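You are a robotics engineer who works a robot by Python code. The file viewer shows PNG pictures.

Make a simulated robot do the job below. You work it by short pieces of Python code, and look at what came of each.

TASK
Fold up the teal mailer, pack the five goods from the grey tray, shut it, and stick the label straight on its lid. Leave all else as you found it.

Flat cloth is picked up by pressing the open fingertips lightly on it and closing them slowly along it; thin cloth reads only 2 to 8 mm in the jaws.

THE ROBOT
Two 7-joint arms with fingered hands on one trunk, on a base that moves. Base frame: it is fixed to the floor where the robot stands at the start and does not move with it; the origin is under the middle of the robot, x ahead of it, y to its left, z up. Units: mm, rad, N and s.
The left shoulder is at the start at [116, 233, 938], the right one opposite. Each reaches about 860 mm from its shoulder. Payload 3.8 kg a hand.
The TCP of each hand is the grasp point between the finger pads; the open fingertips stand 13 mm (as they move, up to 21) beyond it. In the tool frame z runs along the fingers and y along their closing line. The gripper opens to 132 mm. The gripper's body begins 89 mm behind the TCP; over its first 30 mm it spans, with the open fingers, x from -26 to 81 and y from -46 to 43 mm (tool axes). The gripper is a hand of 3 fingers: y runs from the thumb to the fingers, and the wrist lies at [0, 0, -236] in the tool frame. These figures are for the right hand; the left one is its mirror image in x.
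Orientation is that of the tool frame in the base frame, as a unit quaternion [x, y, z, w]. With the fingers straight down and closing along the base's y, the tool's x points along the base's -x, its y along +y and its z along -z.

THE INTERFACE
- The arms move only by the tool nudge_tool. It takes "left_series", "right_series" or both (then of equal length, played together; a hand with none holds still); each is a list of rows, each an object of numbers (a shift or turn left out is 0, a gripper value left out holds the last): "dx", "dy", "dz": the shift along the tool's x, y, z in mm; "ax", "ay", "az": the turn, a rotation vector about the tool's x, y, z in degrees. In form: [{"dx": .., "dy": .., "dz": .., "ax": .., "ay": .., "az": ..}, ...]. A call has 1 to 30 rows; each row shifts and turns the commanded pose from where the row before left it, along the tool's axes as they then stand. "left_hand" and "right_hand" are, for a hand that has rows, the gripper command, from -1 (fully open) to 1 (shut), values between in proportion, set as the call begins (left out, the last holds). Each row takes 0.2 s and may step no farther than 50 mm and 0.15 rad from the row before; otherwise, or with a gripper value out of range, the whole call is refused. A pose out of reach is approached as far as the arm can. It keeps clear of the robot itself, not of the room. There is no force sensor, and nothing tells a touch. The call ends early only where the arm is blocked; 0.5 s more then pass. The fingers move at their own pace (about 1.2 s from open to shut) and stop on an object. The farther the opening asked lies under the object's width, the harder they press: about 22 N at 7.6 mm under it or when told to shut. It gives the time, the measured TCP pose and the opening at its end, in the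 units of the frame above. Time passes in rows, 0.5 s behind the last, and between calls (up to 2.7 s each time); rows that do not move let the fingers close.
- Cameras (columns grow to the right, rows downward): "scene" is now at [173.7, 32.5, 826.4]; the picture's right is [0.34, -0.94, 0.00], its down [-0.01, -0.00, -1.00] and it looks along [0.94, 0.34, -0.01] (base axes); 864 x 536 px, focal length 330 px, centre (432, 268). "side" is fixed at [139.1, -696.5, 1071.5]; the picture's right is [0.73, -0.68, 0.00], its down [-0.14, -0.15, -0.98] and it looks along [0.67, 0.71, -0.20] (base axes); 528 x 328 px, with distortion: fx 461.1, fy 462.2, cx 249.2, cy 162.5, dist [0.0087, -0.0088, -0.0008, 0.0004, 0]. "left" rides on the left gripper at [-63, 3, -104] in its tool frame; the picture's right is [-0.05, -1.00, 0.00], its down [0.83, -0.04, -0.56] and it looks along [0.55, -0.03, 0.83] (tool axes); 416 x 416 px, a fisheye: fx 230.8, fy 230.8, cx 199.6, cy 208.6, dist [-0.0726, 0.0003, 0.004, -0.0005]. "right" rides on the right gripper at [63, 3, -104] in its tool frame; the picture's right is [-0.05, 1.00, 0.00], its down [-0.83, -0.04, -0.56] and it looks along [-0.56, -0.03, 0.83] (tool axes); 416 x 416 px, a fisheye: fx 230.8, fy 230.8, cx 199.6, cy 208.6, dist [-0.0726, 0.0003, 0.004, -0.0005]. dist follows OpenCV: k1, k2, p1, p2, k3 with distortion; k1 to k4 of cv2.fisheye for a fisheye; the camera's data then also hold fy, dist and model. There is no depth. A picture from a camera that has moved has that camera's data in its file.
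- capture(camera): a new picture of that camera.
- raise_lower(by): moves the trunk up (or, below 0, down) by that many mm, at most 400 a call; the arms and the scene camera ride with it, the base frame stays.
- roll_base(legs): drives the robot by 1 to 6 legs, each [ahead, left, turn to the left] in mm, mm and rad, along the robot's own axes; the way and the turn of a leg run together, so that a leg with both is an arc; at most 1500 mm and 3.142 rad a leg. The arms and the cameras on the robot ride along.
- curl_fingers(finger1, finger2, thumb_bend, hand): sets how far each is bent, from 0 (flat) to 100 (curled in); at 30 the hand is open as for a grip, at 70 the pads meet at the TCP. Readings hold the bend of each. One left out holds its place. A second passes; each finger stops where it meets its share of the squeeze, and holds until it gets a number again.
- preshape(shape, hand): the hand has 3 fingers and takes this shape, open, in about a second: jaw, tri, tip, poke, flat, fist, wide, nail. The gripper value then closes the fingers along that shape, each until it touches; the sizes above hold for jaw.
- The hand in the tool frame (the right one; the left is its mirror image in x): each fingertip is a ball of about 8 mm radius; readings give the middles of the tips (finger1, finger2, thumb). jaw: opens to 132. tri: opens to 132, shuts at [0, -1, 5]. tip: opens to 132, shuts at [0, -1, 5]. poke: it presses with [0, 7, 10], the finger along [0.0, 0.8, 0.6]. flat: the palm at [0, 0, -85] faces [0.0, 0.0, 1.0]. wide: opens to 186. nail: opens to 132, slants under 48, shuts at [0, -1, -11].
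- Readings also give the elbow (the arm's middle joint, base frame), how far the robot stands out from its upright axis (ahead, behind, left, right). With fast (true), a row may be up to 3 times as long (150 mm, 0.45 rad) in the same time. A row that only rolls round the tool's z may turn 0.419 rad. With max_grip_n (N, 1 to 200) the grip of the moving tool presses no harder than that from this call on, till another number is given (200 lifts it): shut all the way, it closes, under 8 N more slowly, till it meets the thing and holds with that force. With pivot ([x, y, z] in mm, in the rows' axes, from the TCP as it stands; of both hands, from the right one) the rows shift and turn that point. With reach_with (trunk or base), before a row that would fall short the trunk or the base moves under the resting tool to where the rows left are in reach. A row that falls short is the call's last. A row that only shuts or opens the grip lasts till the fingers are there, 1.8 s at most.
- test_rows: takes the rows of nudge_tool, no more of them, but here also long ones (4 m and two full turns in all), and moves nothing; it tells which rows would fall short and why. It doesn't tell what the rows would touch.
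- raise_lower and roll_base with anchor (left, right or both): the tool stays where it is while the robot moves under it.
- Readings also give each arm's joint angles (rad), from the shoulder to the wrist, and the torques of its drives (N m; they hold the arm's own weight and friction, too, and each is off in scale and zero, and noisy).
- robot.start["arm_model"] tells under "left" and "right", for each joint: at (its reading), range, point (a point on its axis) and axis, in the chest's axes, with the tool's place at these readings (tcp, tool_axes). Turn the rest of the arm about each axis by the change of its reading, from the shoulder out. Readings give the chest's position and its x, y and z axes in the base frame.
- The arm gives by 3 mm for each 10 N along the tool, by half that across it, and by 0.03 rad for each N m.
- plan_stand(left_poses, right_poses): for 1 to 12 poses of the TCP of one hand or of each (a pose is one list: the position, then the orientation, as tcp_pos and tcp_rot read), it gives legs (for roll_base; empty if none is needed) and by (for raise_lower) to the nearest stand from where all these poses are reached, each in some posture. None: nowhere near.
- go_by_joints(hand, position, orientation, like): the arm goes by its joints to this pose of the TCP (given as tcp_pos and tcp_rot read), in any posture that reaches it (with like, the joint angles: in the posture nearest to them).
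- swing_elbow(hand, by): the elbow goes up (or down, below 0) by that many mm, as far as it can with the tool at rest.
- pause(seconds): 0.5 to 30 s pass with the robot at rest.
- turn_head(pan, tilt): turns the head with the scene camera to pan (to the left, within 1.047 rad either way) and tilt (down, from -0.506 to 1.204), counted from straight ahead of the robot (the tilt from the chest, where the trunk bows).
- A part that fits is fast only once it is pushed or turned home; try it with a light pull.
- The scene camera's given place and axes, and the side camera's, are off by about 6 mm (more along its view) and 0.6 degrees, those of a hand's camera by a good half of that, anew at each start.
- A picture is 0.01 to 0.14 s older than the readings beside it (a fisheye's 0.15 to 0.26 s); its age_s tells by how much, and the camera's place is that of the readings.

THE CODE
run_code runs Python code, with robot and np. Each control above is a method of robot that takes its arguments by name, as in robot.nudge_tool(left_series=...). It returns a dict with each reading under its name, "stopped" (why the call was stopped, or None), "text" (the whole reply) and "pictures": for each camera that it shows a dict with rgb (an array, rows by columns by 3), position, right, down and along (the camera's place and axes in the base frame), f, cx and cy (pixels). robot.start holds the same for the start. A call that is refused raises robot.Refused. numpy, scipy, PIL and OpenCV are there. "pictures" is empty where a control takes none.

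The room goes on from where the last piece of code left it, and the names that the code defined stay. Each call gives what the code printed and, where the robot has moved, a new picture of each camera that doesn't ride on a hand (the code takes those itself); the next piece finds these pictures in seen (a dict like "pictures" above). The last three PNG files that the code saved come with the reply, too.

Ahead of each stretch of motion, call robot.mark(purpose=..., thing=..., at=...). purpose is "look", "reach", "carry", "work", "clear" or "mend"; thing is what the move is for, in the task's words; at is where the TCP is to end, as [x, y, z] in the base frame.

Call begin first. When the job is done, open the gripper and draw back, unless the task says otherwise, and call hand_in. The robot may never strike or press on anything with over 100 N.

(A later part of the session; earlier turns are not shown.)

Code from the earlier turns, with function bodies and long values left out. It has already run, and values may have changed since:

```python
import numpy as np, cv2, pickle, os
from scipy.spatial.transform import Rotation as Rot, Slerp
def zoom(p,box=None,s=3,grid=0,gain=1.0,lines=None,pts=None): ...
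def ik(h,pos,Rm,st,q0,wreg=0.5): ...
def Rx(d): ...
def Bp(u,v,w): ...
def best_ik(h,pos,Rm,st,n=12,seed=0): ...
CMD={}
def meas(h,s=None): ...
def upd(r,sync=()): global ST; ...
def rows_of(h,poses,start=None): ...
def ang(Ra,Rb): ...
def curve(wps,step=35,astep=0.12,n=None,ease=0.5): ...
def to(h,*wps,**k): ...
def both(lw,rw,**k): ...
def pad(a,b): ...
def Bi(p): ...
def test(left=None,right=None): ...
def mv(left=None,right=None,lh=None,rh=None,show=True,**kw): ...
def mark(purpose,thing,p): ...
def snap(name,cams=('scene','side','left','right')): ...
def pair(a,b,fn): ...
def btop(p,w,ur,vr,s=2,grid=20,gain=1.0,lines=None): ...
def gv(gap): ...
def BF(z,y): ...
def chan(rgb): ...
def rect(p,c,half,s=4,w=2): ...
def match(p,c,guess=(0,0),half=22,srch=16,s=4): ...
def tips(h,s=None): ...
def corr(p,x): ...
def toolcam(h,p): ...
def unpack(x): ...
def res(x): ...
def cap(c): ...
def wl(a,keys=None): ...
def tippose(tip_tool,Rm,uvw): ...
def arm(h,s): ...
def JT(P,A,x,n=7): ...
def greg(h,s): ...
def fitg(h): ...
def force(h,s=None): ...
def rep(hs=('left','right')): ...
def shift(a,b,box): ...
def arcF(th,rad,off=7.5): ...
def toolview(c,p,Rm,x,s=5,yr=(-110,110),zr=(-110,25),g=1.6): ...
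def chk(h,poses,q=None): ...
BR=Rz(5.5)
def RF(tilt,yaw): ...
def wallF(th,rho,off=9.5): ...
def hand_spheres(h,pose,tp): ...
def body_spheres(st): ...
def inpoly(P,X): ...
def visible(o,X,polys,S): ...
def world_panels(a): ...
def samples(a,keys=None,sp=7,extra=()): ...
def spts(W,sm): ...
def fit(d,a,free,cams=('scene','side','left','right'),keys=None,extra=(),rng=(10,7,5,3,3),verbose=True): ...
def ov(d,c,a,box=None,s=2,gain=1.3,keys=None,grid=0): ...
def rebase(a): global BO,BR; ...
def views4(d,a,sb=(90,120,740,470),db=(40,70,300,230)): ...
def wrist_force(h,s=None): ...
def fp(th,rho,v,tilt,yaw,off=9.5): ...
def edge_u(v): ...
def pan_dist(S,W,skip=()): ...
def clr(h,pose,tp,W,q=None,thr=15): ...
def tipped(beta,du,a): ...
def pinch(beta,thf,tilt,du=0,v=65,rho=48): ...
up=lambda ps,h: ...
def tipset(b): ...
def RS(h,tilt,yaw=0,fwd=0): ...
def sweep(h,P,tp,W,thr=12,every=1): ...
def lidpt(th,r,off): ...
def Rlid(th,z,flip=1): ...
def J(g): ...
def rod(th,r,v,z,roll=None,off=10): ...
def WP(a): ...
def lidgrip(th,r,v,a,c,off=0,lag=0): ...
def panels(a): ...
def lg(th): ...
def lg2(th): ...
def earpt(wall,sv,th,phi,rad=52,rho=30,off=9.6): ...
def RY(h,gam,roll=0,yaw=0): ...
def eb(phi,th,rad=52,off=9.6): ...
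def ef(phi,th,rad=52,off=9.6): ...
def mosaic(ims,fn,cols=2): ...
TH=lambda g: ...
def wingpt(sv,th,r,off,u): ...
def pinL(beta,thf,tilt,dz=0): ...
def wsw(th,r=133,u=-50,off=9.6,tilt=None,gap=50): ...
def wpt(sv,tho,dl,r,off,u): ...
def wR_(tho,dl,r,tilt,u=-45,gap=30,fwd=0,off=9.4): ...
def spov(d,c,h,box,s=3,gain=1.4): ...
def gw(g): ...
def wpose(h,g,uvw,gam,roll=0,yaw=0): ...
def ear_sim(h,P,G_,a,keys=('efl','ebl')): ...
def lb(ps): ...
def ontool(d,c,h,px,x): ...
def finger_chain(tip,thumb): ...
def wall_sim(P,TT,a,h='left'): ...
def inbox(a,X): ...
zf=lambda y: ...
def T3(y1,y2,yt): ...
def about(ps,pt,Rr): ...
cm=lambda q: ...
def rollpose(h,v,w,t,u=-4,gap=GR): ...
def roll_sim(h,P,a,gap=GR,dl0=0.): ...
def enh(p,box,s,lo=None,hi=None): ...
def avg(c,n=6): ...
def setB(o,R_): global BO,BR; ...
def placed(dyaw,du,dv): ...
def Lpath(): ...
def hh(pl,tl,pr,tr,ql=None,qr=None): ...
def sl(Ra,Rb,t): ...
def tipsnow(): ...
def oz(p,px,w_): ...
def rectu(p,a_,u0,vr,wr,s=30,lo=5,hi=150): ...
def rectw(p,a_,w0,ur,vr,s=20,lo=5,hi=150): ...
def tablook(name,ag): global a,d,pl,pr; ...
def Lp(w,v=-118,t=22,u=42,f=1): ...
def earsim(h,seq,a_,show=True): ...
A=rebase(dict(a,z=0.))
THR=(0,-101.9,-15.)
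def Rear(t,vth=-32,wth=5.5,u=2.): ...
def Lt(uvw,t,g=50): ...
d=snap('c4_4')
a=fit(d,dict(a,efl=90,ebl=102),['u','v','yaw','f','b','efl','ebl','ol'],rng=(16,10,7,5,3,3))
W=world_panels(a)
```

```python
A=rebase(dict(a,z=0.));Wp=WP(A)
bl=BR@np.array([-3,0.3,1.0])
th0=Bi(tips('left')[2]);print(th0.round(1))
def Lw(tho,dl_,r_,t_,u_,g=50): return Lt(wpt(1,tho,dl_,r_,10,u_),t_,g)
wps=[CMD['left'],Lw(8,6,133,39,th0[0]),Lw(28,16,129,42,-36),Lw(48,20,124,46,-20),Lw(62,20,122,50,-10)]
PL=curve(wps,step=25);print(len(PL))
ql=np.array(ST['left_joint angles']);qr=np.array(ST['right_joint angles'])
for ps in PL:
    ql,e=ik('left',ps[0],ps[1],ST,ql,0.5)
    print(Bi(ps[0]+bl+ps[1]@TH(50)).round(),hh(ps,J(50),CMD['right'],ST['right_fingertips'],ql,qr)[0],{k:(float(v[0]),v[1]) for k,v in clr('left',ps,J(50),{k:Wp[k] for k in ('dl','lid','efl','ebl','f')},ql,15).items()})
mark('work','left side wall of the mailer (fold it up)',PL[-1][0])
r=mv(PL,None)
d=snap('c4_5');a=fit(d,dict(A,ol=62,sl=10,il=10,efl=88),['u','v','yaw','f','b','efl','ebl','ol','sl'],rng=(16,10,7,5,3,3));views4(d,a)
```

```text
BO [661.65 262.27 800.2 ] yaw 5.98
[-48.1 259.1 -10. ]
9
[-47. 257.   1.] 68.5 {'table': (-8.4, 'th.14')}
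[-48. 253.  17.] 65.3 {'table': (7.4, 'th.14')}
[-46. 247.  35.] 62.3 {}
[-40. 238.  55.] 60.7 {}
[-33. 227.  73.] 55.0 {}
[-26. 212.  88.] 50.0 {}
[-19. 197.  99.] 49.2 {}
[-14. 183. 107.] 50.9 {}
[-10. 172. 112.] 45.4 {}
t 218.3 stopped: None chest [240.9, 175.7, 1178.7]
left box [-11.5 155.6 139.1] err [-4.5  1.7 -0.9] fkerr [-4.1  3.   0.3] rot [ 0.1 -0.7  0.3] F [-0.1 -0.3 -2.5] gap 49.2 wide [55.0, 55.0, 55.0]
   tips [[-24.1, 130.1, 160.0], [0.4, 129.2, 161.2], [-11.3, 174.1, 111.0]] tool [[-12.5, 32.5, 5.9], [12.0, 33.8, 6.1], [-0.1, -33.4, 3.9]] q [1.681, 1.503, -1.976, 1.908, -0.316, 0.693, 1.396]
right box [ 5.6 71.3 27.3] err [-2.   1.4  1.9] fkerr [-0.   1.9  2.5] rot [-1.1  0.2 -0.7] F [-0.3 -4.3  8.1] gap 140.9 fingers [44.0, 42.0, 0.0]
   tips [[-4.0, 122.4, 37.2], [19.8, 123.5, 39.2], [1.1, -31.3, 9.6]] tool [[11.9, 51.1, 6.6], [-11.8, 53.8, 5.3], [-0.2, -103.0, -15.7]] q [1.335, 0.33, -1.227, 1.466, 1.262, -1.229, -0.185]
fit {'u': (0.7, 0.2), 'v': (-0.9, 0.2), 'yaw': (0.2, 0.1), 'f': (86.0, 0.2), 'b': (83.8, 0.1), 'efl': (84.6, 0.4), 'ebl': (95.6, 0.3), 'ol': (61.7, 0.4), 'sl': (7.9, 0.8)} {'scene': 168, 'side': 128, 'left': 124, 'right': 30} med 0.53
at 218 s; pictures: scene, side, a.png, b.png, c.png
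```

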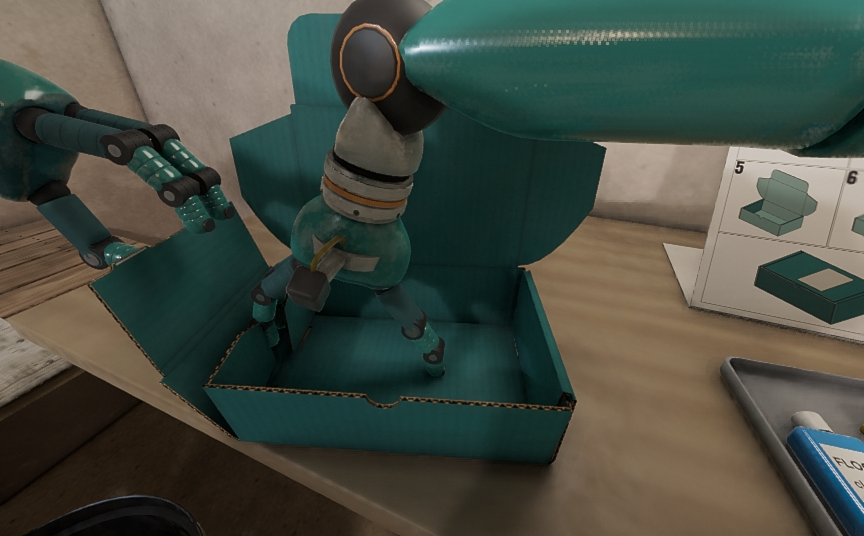

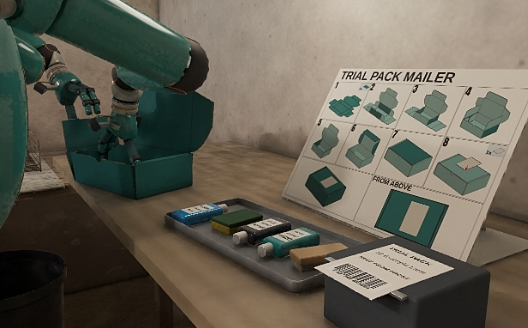

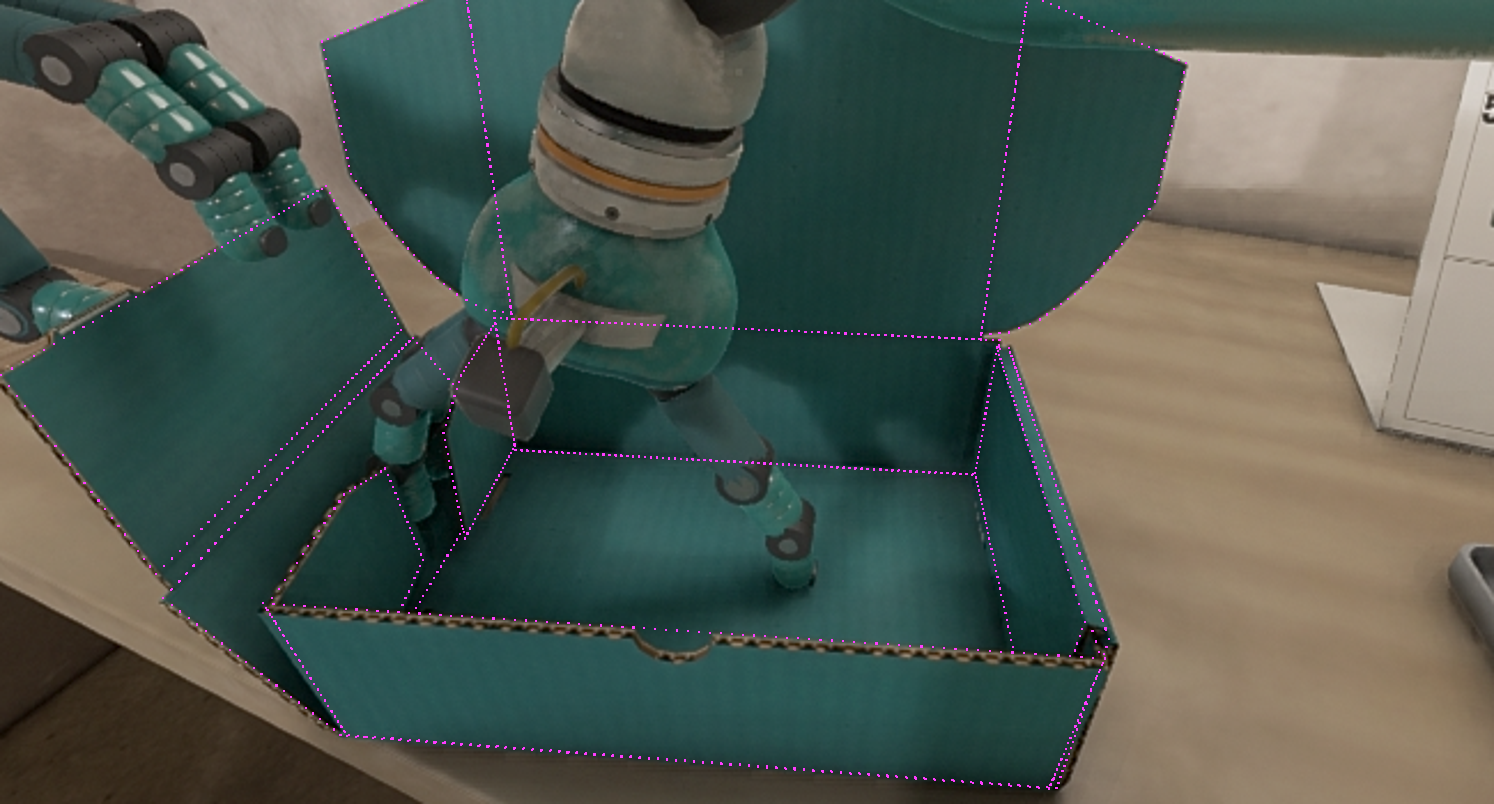

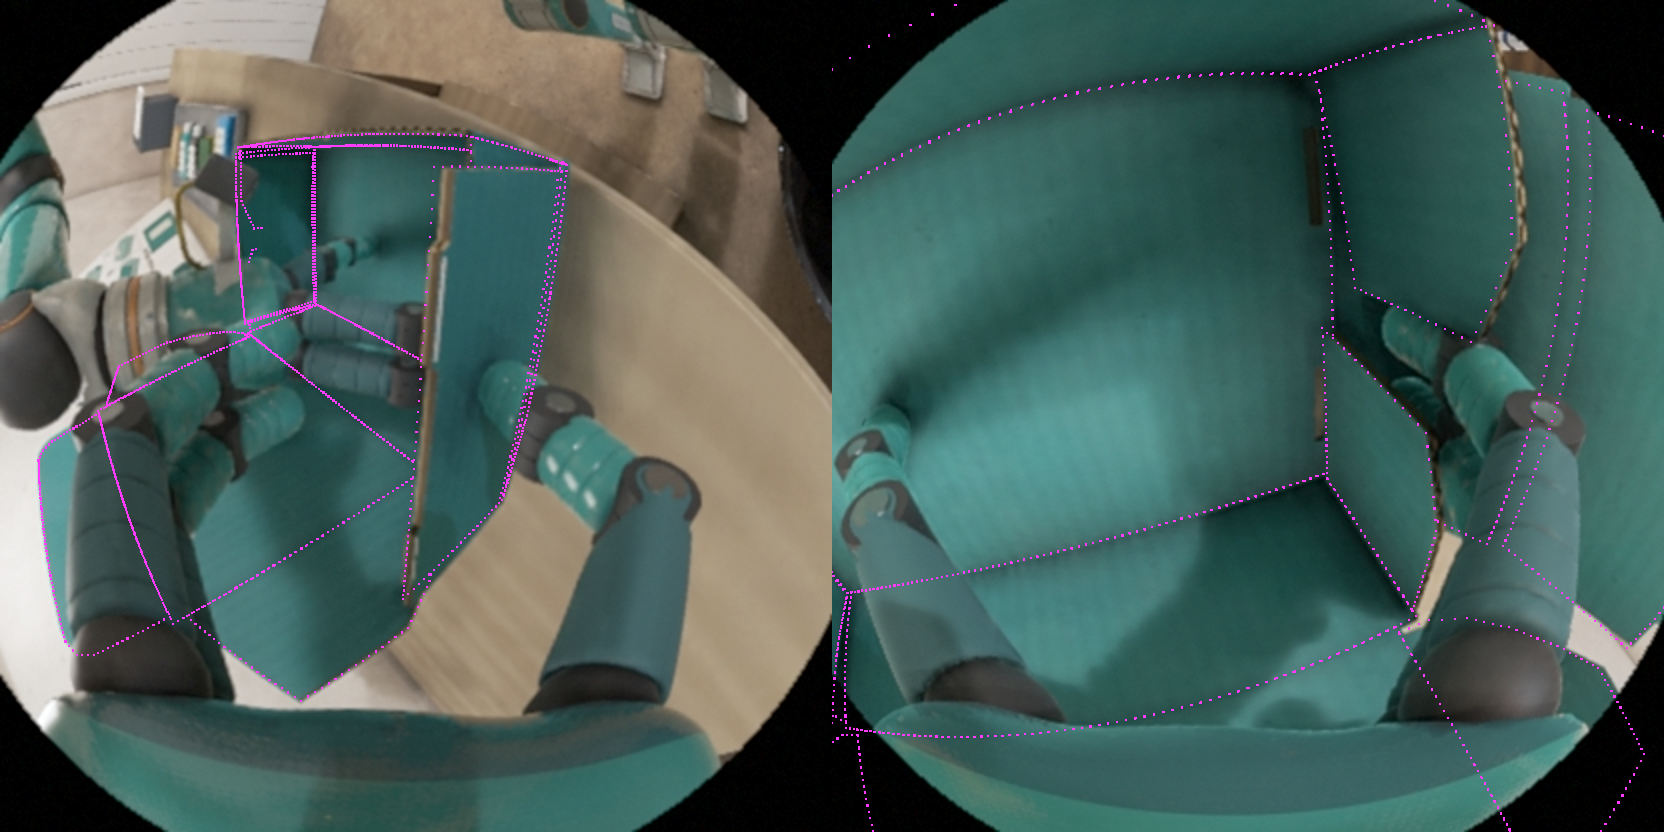

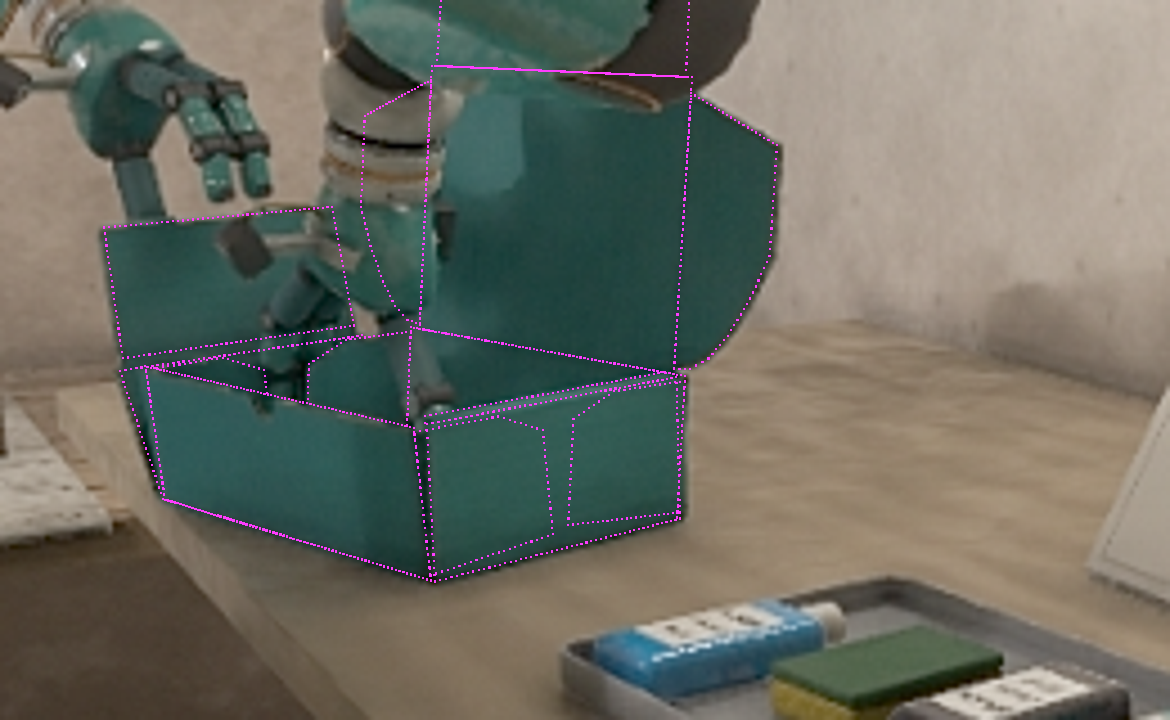

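```python
A=rebase(dict(a,z=0.));Wp=WP(A)
thc=Bi(CMD['right'][0]+CMD['right'][1]@np.array(THR));R_r0=CMD['right'][1];print(thc.round(1))
def Rroll(t,yaw=0,dw=0):
    ax=BR@np.array([1.,0,0]);Rr=Rot.from_rotvec(np.array([0,0,np.radians(yaw)])).as_matrix()@Rot.from_rotvec(ax*np.radians(t-19.5)).as_matrix()@R_r0
    return tippose(THR,Rr,(thc[0],thc[1]-8.7*np.radians(t-19.5),thc[2]+dw))
print(BR.T@Rroll(40)[1][:,2])
PRr=[Rroll(20,-1.5)]+curve([Rroll(20,-1.5),Rroll(35,-1.7),Rroll(52,-1.8,-1.5),Rroll(68,-1.9,-4)],n=8)
tr=ST['right_fingertips'];qr=np.array(ST['right_joint angles']);ql=np.array(ST['left_joint angles'])
for ps in PRr:
    qr,e=ik('right',ps[0],ps[1],ST,qr,0.5)
    print([Bi(ps[0]+ps[1]@np.array(t)).round().astype(int).tolist() for t in tr[:1]],round(e,1),hh(CMD['left'],J(50),ps,tr,ql,qr),{k:(float(v[0]),v[1]) for k,v in clr('right',ps,tr,Wp,qr,12).items() if k not in('base','table')})
print(qr)
trc=[[12,4,3],[-12,4,3],THR]
def rp(v,w,t,u=-4,f=0,g=32):
    p_,R_=tippose(TH(g),RS('left',t,0,f),(u,v,w));return (p_,R_)
KL=[rp(146,118,54,-7),rp(122,122,58),rp(95,118,58),rp(93,103,50),rp(107,97,27),rp(128,90,3),rp(135,73,-2),rp(131,42,0)]
PLr=curve([(CMD['left'][0]+bl,CMD['left'][1])]+KL,step=18)
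for ps in PLr:
    ql,e=ik('left',ps[0],ps[1],ST,ql,0.5);print(hh(ps,J(32),PRr[-1],trc,ql,qr)[0],end=' ')
print(ql)
S=hand_spheres('right',PRr[-1],trc);X=np.array([Bi(x) for x in S[:,:3]]);print('sweep clearance',(np.hypot(X[:,1]-116,X[:,2]-76)-S[:,3]-76).min())
roll_sim('left',PLr,dict(A),32,-28)
```

```text
BO [662.49 261.41 800.2 ] yaw 6.19
[  3.4 -30.1   5.5]
[ 0.01  0.64 -0.77]
[[1, 121, 38]] 0.0 (46.5, 14, 47) {'efl': (-1.3, 'f1.14'), 'ebl': (-5.1, 'f2.8'), 'ol': (6.3, 'f1.14')}
[[1, 118, 48]] 0.0 (47.4, 14, 4) {'efl': (1.0, 'f1.14'), 'ebl': (-6.2, 'f2.9')}
[[1, 112, 63]] 0.0 (42.2, 14, 4) {'efl': (5.9, 'f1.14'), 'ebl': (-9.1, 'f2.14')}
[[1, 104, 79]] 0.0 (44.0, 14, 4) {'ebl': (5.3, 'f2.14')}
[[1, 92, 96]] 0.0 (49.0, 14, 9) {}
[[1, 78, 110]] 0.0 (54.2, 14, 9) {}
[[0, 63, 122]] 0.0 (60.5, 14, 14) {}
[[0, 50, 130]] 0.0 (68.6, 14, 14) {}
[[0, 40, 136]] 0.0 (76.2, 14, 14) {}
[ 0.77  0.64 -0.79  1.72  1.74 -0.76 -0.93]
108.6 100.2 91.3 82.1 66.9 54.3 41.9 37.9 36.4 35.2 34.2 34.9 37.0 36.1 33.0 27.8 23.6 20.7 18.6 [ 2.23  0.59 -2.57  1.9  -0.96  0.42  2.6 ]
sweep clearance 13.653673405722316
0 outer 69 roll 21 [[-21, 128, 157], [-9, 159, 119]] {'il': (1.8, 'th.14')}
1 outer 73 roll 25 [[-19, 119, 157], [-7, 148, 118]] {'il': (1.9, 'th.14')}
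2 outer 77 roll 28 [[-18, 108, 160], [-6, 136, 119]] {'il': (0.5, 'th.14')}
3 outer 82 roll 33 [[-16, 96, 163], [-4, 122, 122]] {'il': (1.2, 'th.14')}
4 outer 88 roll 38 [[-16, 79, 162], [-4, 106, 121]] {'il': (1.6, 'th.14')}
5 outer 90 roll 46 [[-16, 67, 158], [-4, 94, 117]] {'il': (0.2, 'th.14')}
6 outer 90 roll 63 [[-16, 61, 142], [-4, 93, 104]] {'il': (0.1, 'th.14')}
7 outer 90 roll 67 [[-16, 60, 134], [-4, 96, 100]] {'il': (0.0, 'th.14')}
8 outer 90 roll 67 [[-16, 60, 128], [-4, 100, 99]] {'il': (0.3, 'th.14')}
9 outer 90 roll 67 [[-16, 62, 123], [-4, 104, 98]] {'il': (1.4, 'th.14')}
10 outer 90 roll 67 [[-16, 64, 116], [-4, 109, 96]] {'il': (1.9, 'th.14')}
11 outer 90 roll 69 [[-16, 67, 110], [-4, 114, 95]] {'sl': (5.4, 'th.14'), 'il': (0.2, 'f1.14')}
12 outer 90 roll 74 [[-16, 72, 104], [-4, 120, 94]] {'sl': (4.7, 'th.14'), 'il': (0.4, 'f2.14')}
13 outer 90 roll 81 [[-16, 77, 96], [-4, 126, 92]] {'sl': (5.6, 'th.14'), 'il': (-0.1, 'f2.14')}
14 outer 90 roll 97 [[-16, 82, 86], [-4, 131, 85]] {'ol': (5.2, 'th.14'), 'sl': (5.2, 'th.14'), 'il': (0.4, 'f1.14')}
15 outer 90 roll 125 [[-16, 86, 70], [-4, 135, 72]] {'efl': (6.6, 'th.14'), 'ol': (5.2, 'th.14'), 'sl': (5.5, 'th.14'), 'il': (0.0, 'f1.14')}
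16 outer 90 roll 140 [[-16, 86, 59], [-4, 135, 61]] {'efl': (1.6, 'th.14'), 'ol': (4.9, 'th.14'), 'il': (0.2, 'f2.14')}
17 outer 90 roll 147 [[-16, 84, 49], [-4, 133, 50]] {'efl': (0.1, 'th.14'), 'ol': (3.6, 'th.14'), 'il': (0.0, 'f1.14')}
18 outer 90 roll 150 [[-16, 82, 41], [-4, 131, 42]] {'efl': (-2.3, 'th.14'), 'ol': (1.2, 'th.14'), 'il': (0.2, 'f1.14')}
at 218 s; pictures: none, as the robot has not moved
```

```python
bl=BR@np.array([-4,1.5,-0.5])
def rpl(v,w,t,u=-3,f=0,g=32):
    p_,R_=rp(v,w,t,u,f,g);return (p_-bl,R_)
mid=rpl(146,118,54,-6)
PL=[CMD['left']]*3+curve([CMD['left'],mid],n=6)
print(test(PL,PRr)['text'][:80])
mark('work','left side wall of the mailer (fold it up over the ears)',mid[0])
r=mv(PL,PRr,lh=gw(32),show=False)
r=upd(robot.curl_fingers(finger1=76,finger2=76,hand='right'));rep()
d=snap('c4_6');a=fit(d,dict(A,ol=75,sl=12,il=12,efl=86,ebl=86),['u','v','yaw','f','b','efl','ebl','ol','sl'],rng=(14,10,7,5,3,3));views4(d,a)
```

```text
every row is in reach
left fingertips at the last pose, as now bent (base frame): [[633.0, 368.0, 965.0], [657.0, 371.0, 965.0], [641.0, 410.0, 912.0]]
right fingertips at the last pose, as now bent (base frame): [[658.0, 302.0, 935.0], [682.0, 303.0, 937.0], [670.0, 223.0, 800.0]]
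every row is in reach
left fingertips at the last pose, as now bent (base frame)
t 222.6 stopped: None chest [240.5, 174.7, 1179.2]
left box [ -5.3 133.3 142.1] err [-3.3 -0.2  1. ] fkerr [-3.5  0.8  1.5] rot [-0.  -0.7  0.6] F [ 0.1  0.4 -1.6] gap 32.2 wide [61.0, 60.0, 60.0]
   tips [[-17.5, 115.8, 158.0], [6.8, 116.0, 158.8], [-5.4, 144.1, 119.9]] tool [[-12.2, 23.2, 4.7], [12.2, 23.7, 4.4], [-0.2, -24.3, 4.3]] q [1.642, 1.457, -1.948, 1.894, -0.204, 0.668, 1.316]
right box [10.1 12.  98. ] err [ 1.3 -2.4  7.7] fkerr [ 1.8 -1.8  7.8] rot [-2.3  0.4 -0.7] F [ -6.4 -12.9  16.5] gap 88.4 fingers [73.0, 66.0, 0.0]
   tips [[-1.6, 13.9, 102.4], [22.9, 19.1, 111.7], [3.5, -39.5, 13.9]] tool [[11.9, 4.1, -0.7], [-11.9, 16.1, 1.5], [0.3, -98.0, -12.6]] q [0.827, 0.681, -0.852, 1.749, 1.717, -0.719, -0.833]
fit {'u': (-0.3, 0.2), 'v': (-1.2, 0.2), 'yaw': (0.2, 0.1), 'f': (86.4, 0.2), 'b': (83.9, 0.1), 'efl': (89.5, 0.4), 'ebl': (89.4, 0.4), 'ol': (79.8, 0.4), 'sl': (-2.3, 0.8)} {'scene': 208, 'side': 98, 'left': 149, 'right': 95} med 0.58
at 223 s; pictures: scene, side, a.png, b.png, c.png
```

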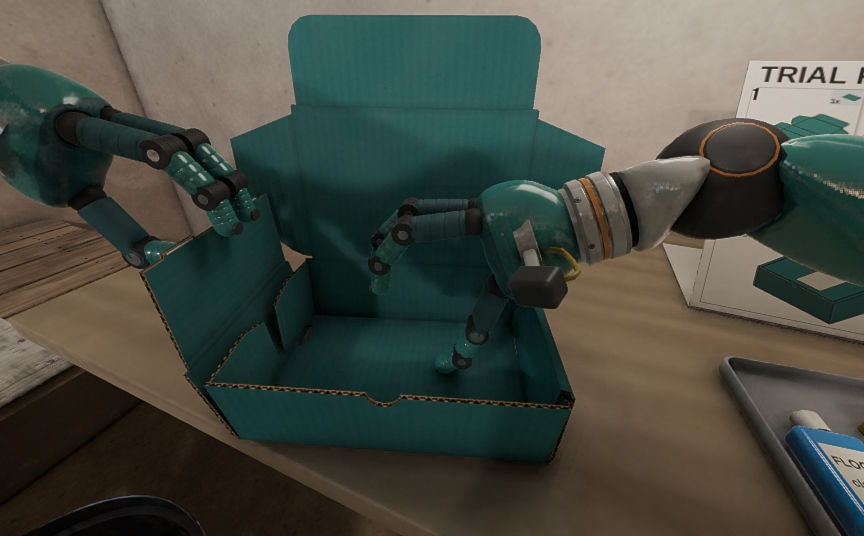

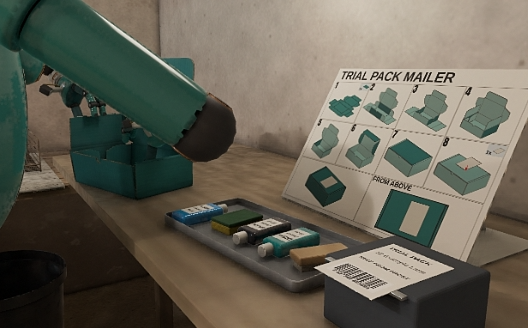

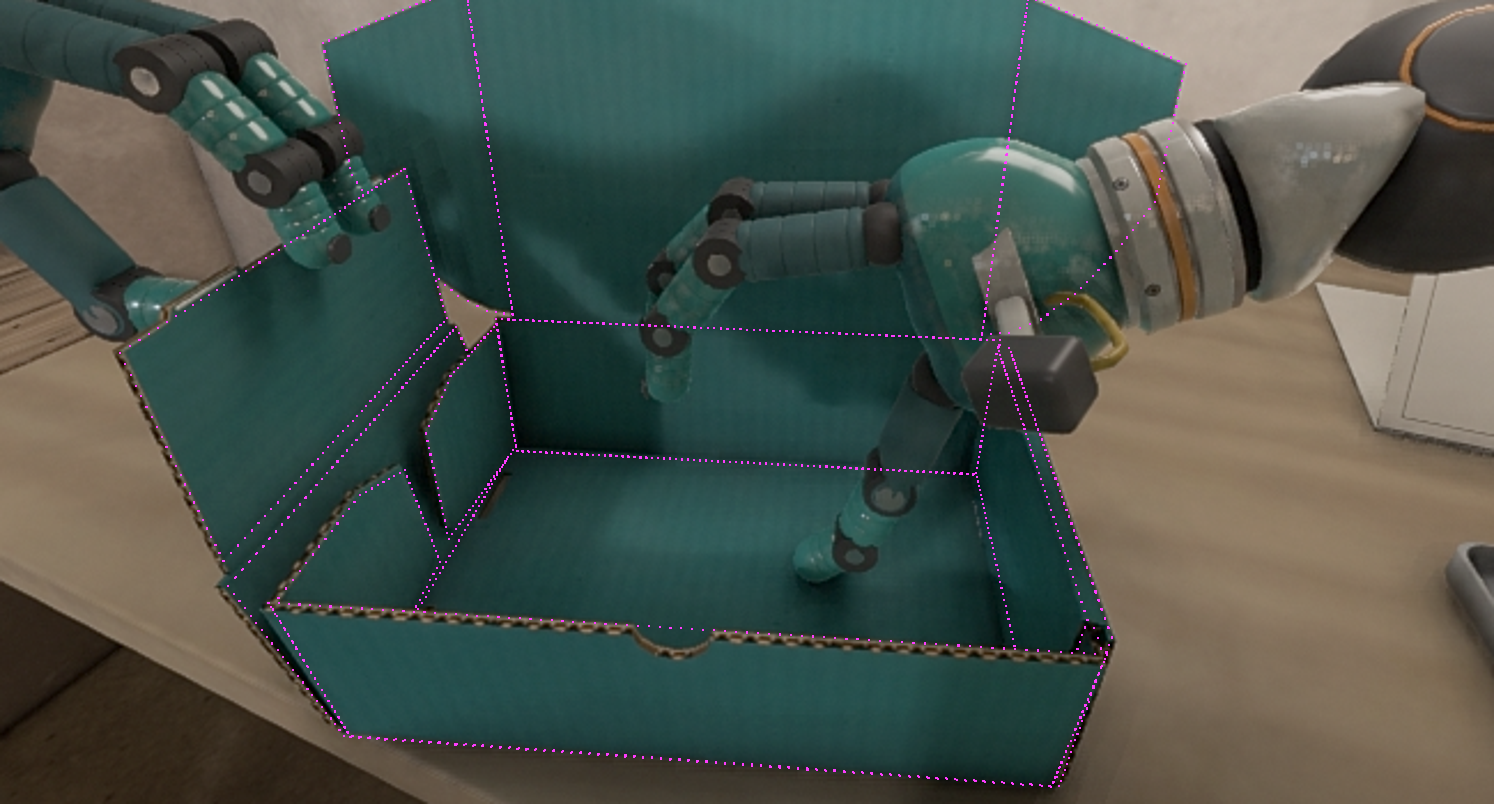

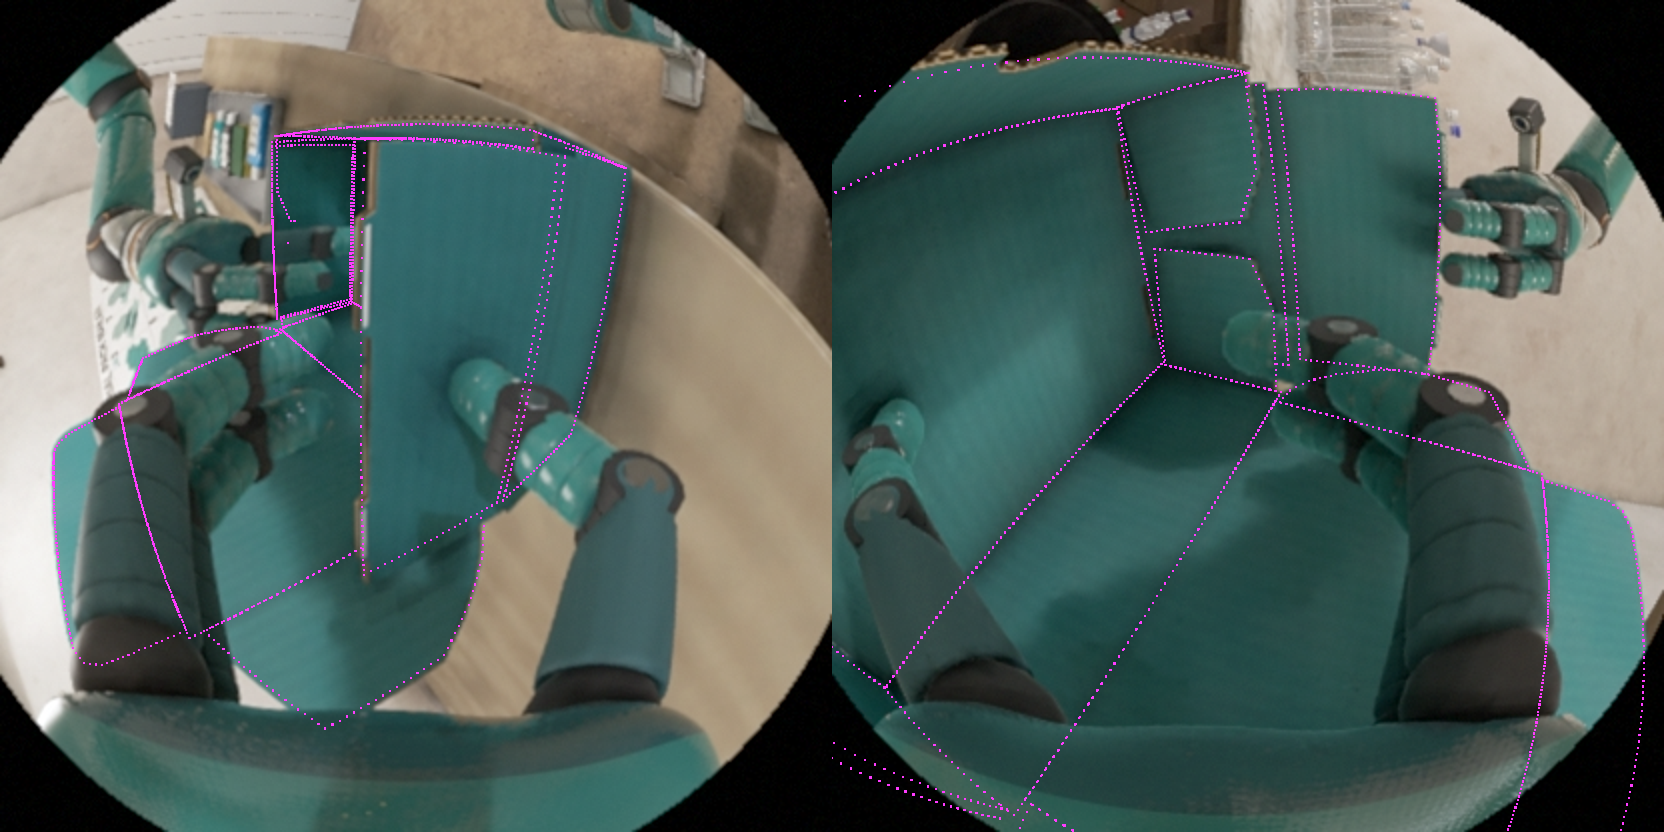

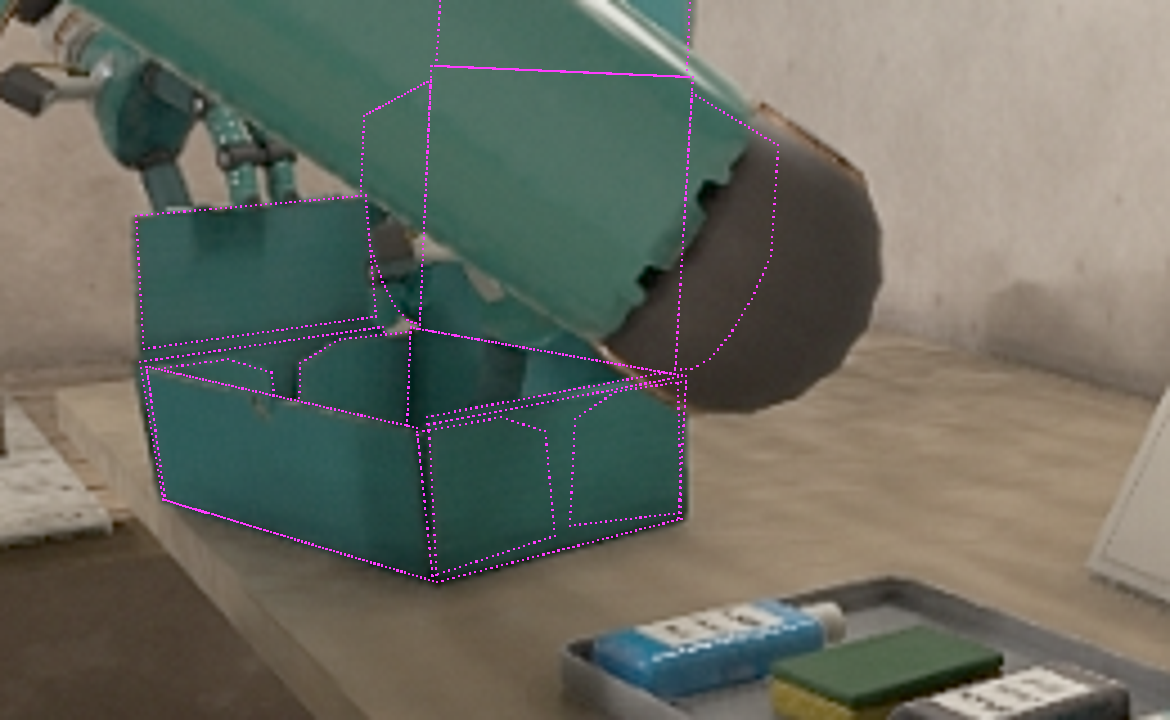

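```python
A=rebase(dict(a,z=0.));Wp=WP(A)
bl=BR@np.array([-3.3,0.5,1.0])
KL=[rpl(122,122,58),rpl(95,118,58),rpl(93,103,50),rpl(107,97,27),rpl(128,90,3),rpl(135,73,-2,-5),rpl(132,44,0,-8)]
PL=curve([CMD['left']]+KL,step=18)
pRe=(CMD['right'][0]+BR@np.array([-1.5,-3.5,2.5]),CMD['right'][1])
PR=curve([CMD['right'],pRe],n=2)+[pRe]*(len(PL)-2)
t_=robot.test_rows(left_series=rows_of('left',PL)) if False else test(PL,PR)
mark('work','left inner wall of the mailer (roll it over the ears)',PL[-1][0])
if t_['text'].startswith('every row'):
    r=mv(PL[:8],PR[:8],show=False);rep()
    d=snap('c4_7');a=fit(d,dict(A,ol=90,sl=33,il=33,efl=90,ebl=90),['u','v','yaw','f','b','ol','sl'],rng=(14,10,7,5,3,3));views4(d,a)
```

```text
BO [662.31 260.14 800.2 ] yaw 6.38
every row is in reach
left fingertips at the last pose, as now bent (base frame): [[634.0, 341.0, 843.0], [658.0, 343.0, 843.0], [640.0, 390.0, 844.0]]
right fingertips at the last pose, as now bent (base frame): [[657.0, 273.0, 897.0], [681.0, 282.0, 906.0], [668.0, 224.0, 806.0]]
t 224.7 stopped: None chest [240.8, 174.9, 1179.3]
left box [ -2.1  82.9 115.9] err [-2.4 -0.7  1.3] fkerr [-1.   0.1  3.3] rot [ 0.1 -0.9  0.6] F [-0.3 -0.2  3.8] gap 30.9 wide [61.0, 60.0, 61.0]
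   tips [[-14.2, 60.9, 124.8], [10.2, 60.9, 125.7], [-2.2, 100.8, 98.7]] tool [[-12.2, 23.2, 4.7], [12.2, 23.7, 4.4], [-0.2, -24.5, 4.2]] q [2.082, 1.131, -2.351, 1.99, -0.421, 0.372, 1.761]
right box [ 8.8 11.4 98.1] err [ 1.1 -0.7  5.3] fkerr [ 1.9 -0.5  6. ] rot [-1.4 -0.  -0.3] F [-1.6 -7.3 11.2] gap 81.2 fingers [76.0, 76.0, 0.0]
   tips [[-3.0, 8.0, 96.5], [20.8, 7.2, 97.1], [3.4, -38.3, 13.3]] tool [[11.5, -3.4, -3.1], [-12.3, -2.0, -2.9], [0.0, -97.7, -12.2]] q [0.812, 0.681, -0.838, 1.749, 1.738, -0.726, -0.873]
fit {'u': (0.2, 0.2), 'v': (1.1, 0.2), 'yaw': (-0.2, 0.1), 'f': (86.7, 0.2), 'b': (82.8, 0.2), 'ol': (93.4, 0.3), 'sl': (27.0, 0.6)} {'scene': 171, 'side': 102, 'left': 94, 'right': 90} med 0.69
at 225 s; pictures: scene, side, a.png, b.png, c.png
```

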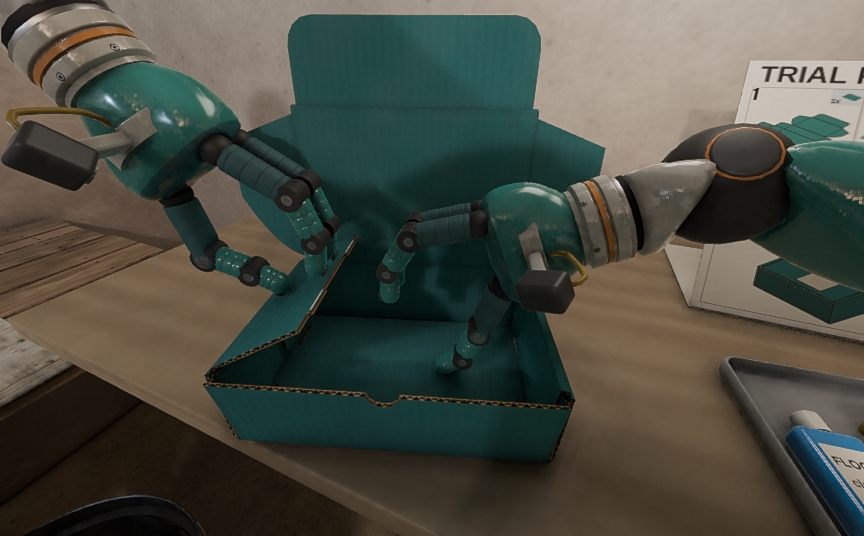

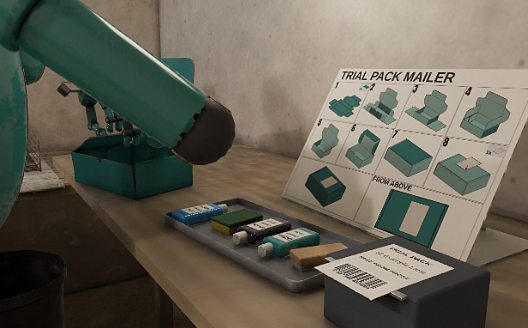

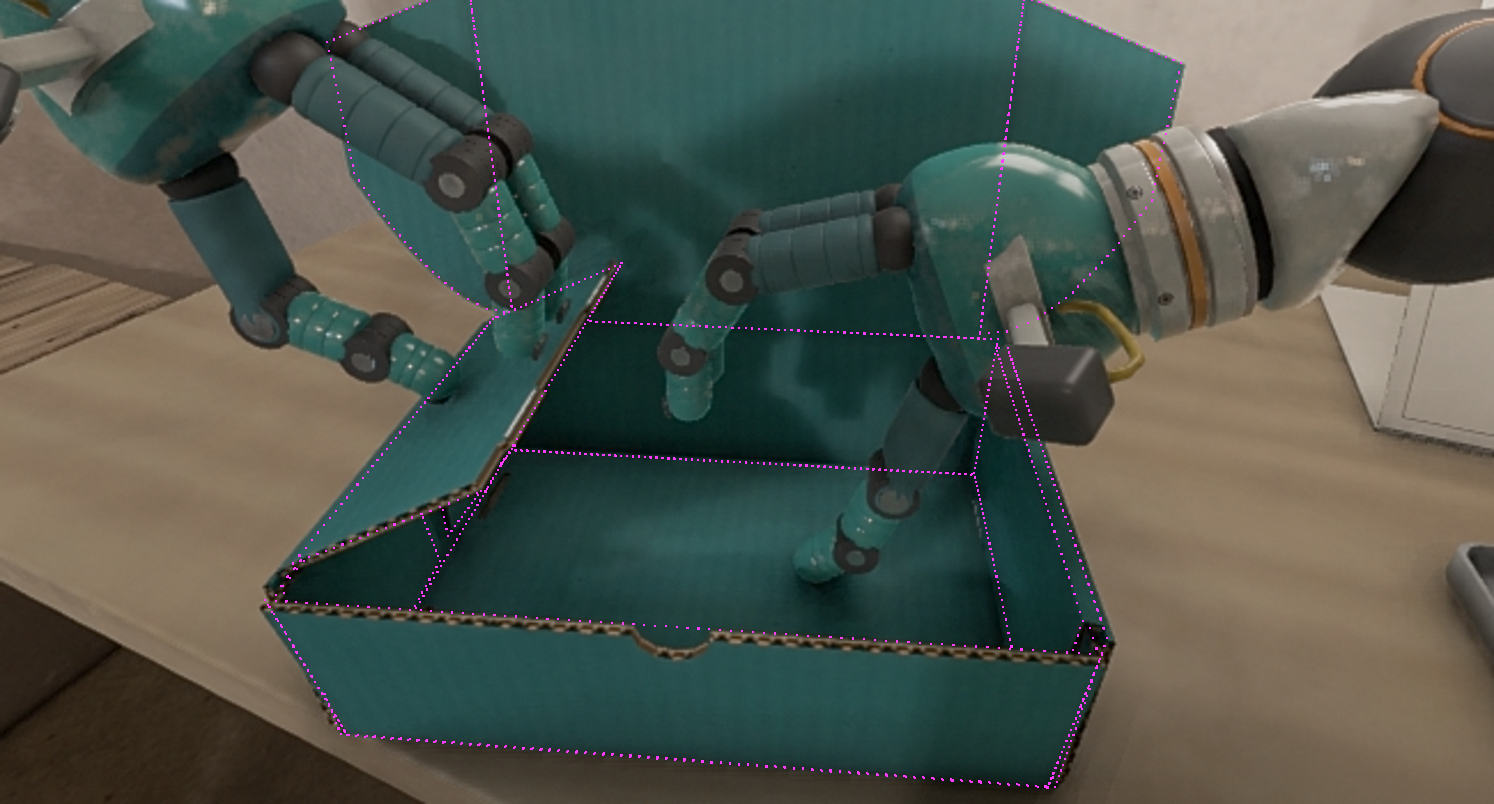

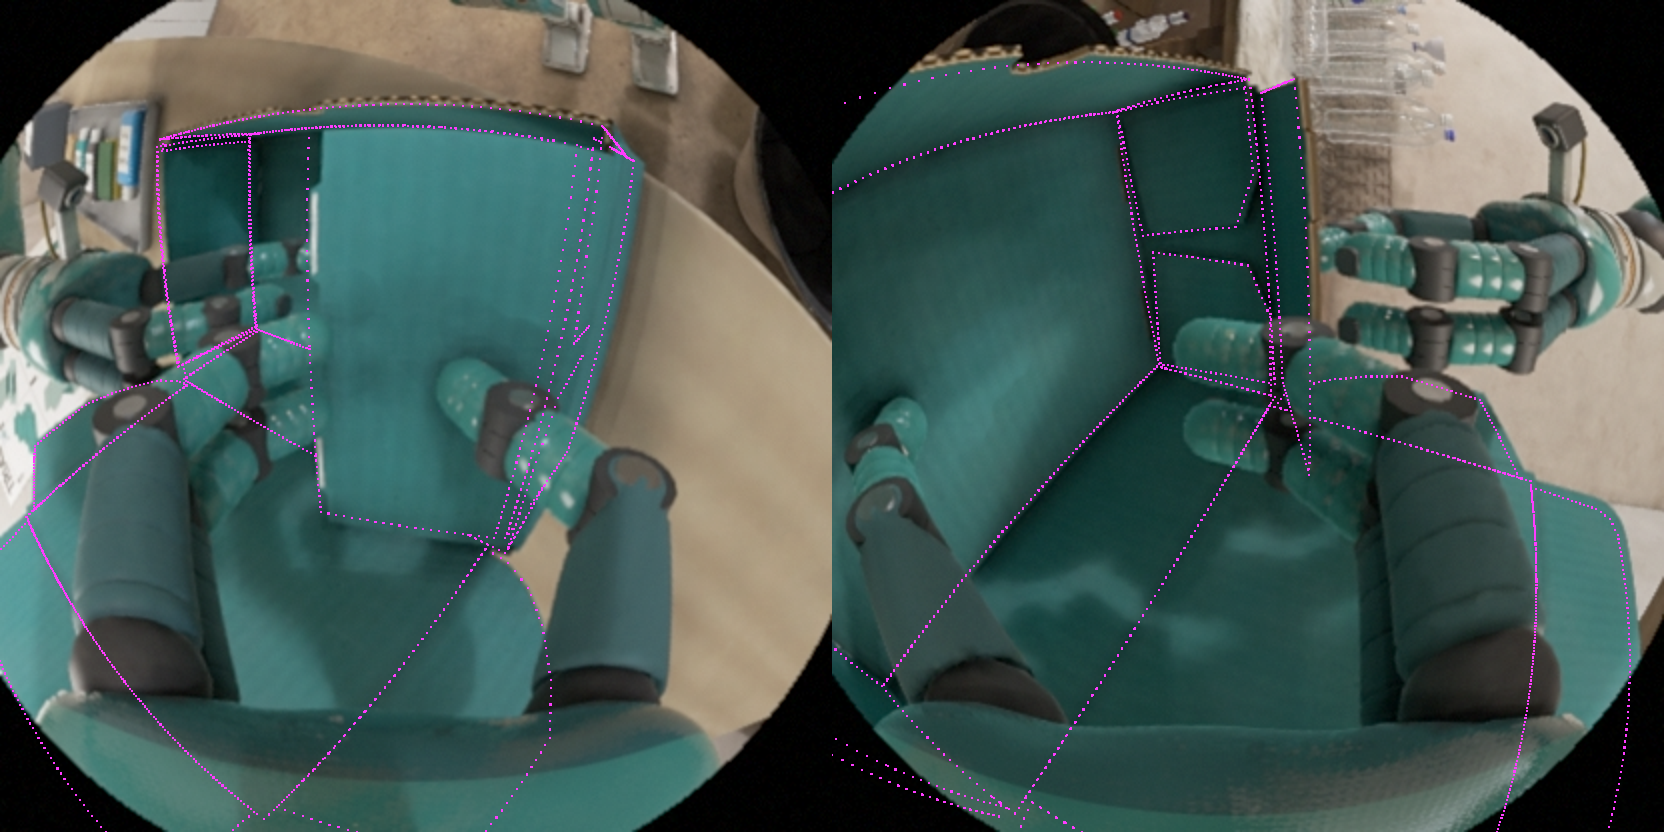

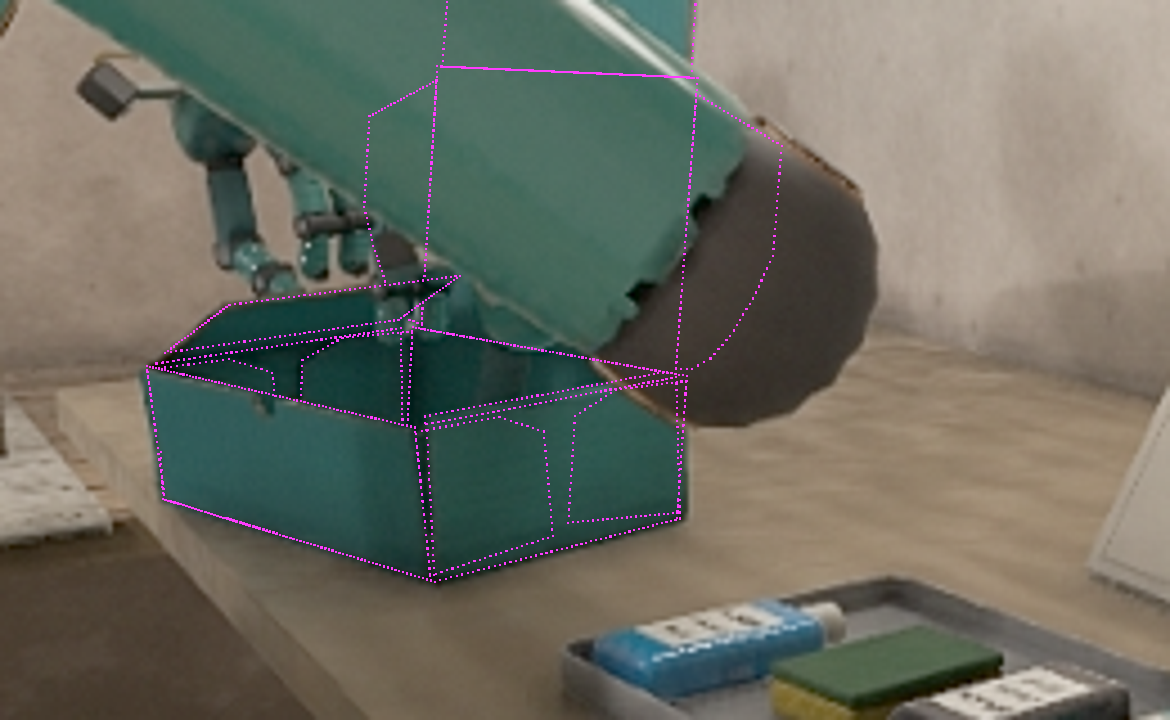

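```python
bl=BR@np.array([-2.5,-0.5,1.3])
KL=[rpl(107,97,27),rpl(128,90,3),rpl(135,73,-2,-5),rpl(133,44,2,-9,5),rpl(132,24,9,-13,12),rpl(131.5,14,13,-15,16)]
PL=curve([CMD['left']]+KL,step=18);print(len(PL))
t_=test(PL,None)
ql=np.array(ST['left_joint angles']);qr=np.array(ST['right_joint angles']);o=[]
for ps in PL:
    ql,e=ik('left',ps[0],ps[1],ST,ql,0.5);o.append(hh(ps,J(32),CMD['right'],ST['right_fingertips'],ql,qr)[0])
print(o,ql)
if t_['text'].startswith('every row') and min(o)>10:
    mark('work','left inner wall of the mailer (roll it over the ears)',PL[-1][0])
    r=mv(PL,None)
    d=snap('c4_8');a=fit(d,dict(A,ol=89,sl=60,il=100,efl=90,ebl=90),['u','v','yaw','f','b','ol','il'],rng=(14,10,7,5,3,3));views4(d,a)
```

```text
12
every row is in reach
left fingertips at the last pose, as now bent (base frame): [[624.0, 341.0, 820.0], [647.0, 343.0, 827.0], [632.0, 389.0, 814.0]]
[42.8, 43.6, 44.9, 45.5, 42.8, 39.0, 36.8, 33.2, 33.1, 36.7, 40.9, 44.6] [ 1.17  1.14 -1.38  2.19 -2.18  1.03  3.  ]
t 230.3 stopped: None chest [240.9, 175.3, 1177.3]
left box [-17.4 108.6  23.7] err [-2.1 -0.4  1.5] fkerr [-1.3  1.   1.3] rot [-0.  -0.9  0.7] F [ 0.7 -1.4  0.5] gap 31.0 wide [60.0, 60.0, 60.0]
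   tips [[-28.0, 82.6, 20.4], [-5.7, 84.6, 28.3], [-14.6, 132.2, 14.4]] tool [[-11.4, 25.2, 5.8], [12.2, 23.7, 4.4], [0.2, -25.2, 4.2]] q [0.754, 0.993, -0.86, 2.197, -2.257, 1.337, 2.78]
right box [ 8.7 12.  98.3] err [ 1.  -0.2  5.5] fkerr [0.4 0.6 4.6] rot [-1.3 -0.3 -0.1] F [-1.7 -6.9 10.1] gap 81.3 fingers [76.0, 76.0, 0.0]
   tips [[-3.1, 8.5, 96.7], [20.7, 7.7, 97.3], [4.4, -38.8, 12.2]] tool [[11.5, -3.4, -3.1], [-12.3, -2.0, -2.9], [-0.8, -99.2, -12.7]] q [0.813, 0.682, -0.838, 1.754, 1.737, -0.724, -0.873]
fit {'u': (-1.1, 0.2), 'v': (1.7, 0.1), 'yaw': (0.1, 0.1), 'f': (87.6, 0.2), 'b': (82.8, 0.1), 'ol': (90.3, 0.2), 'il': (92.4, 0.6)} {'scene': 151, 'side': 64, 'left': 49, 'right': 56} med 0.5
at 230 s; pictures: scene, side, a.png, b.png, c.png
```

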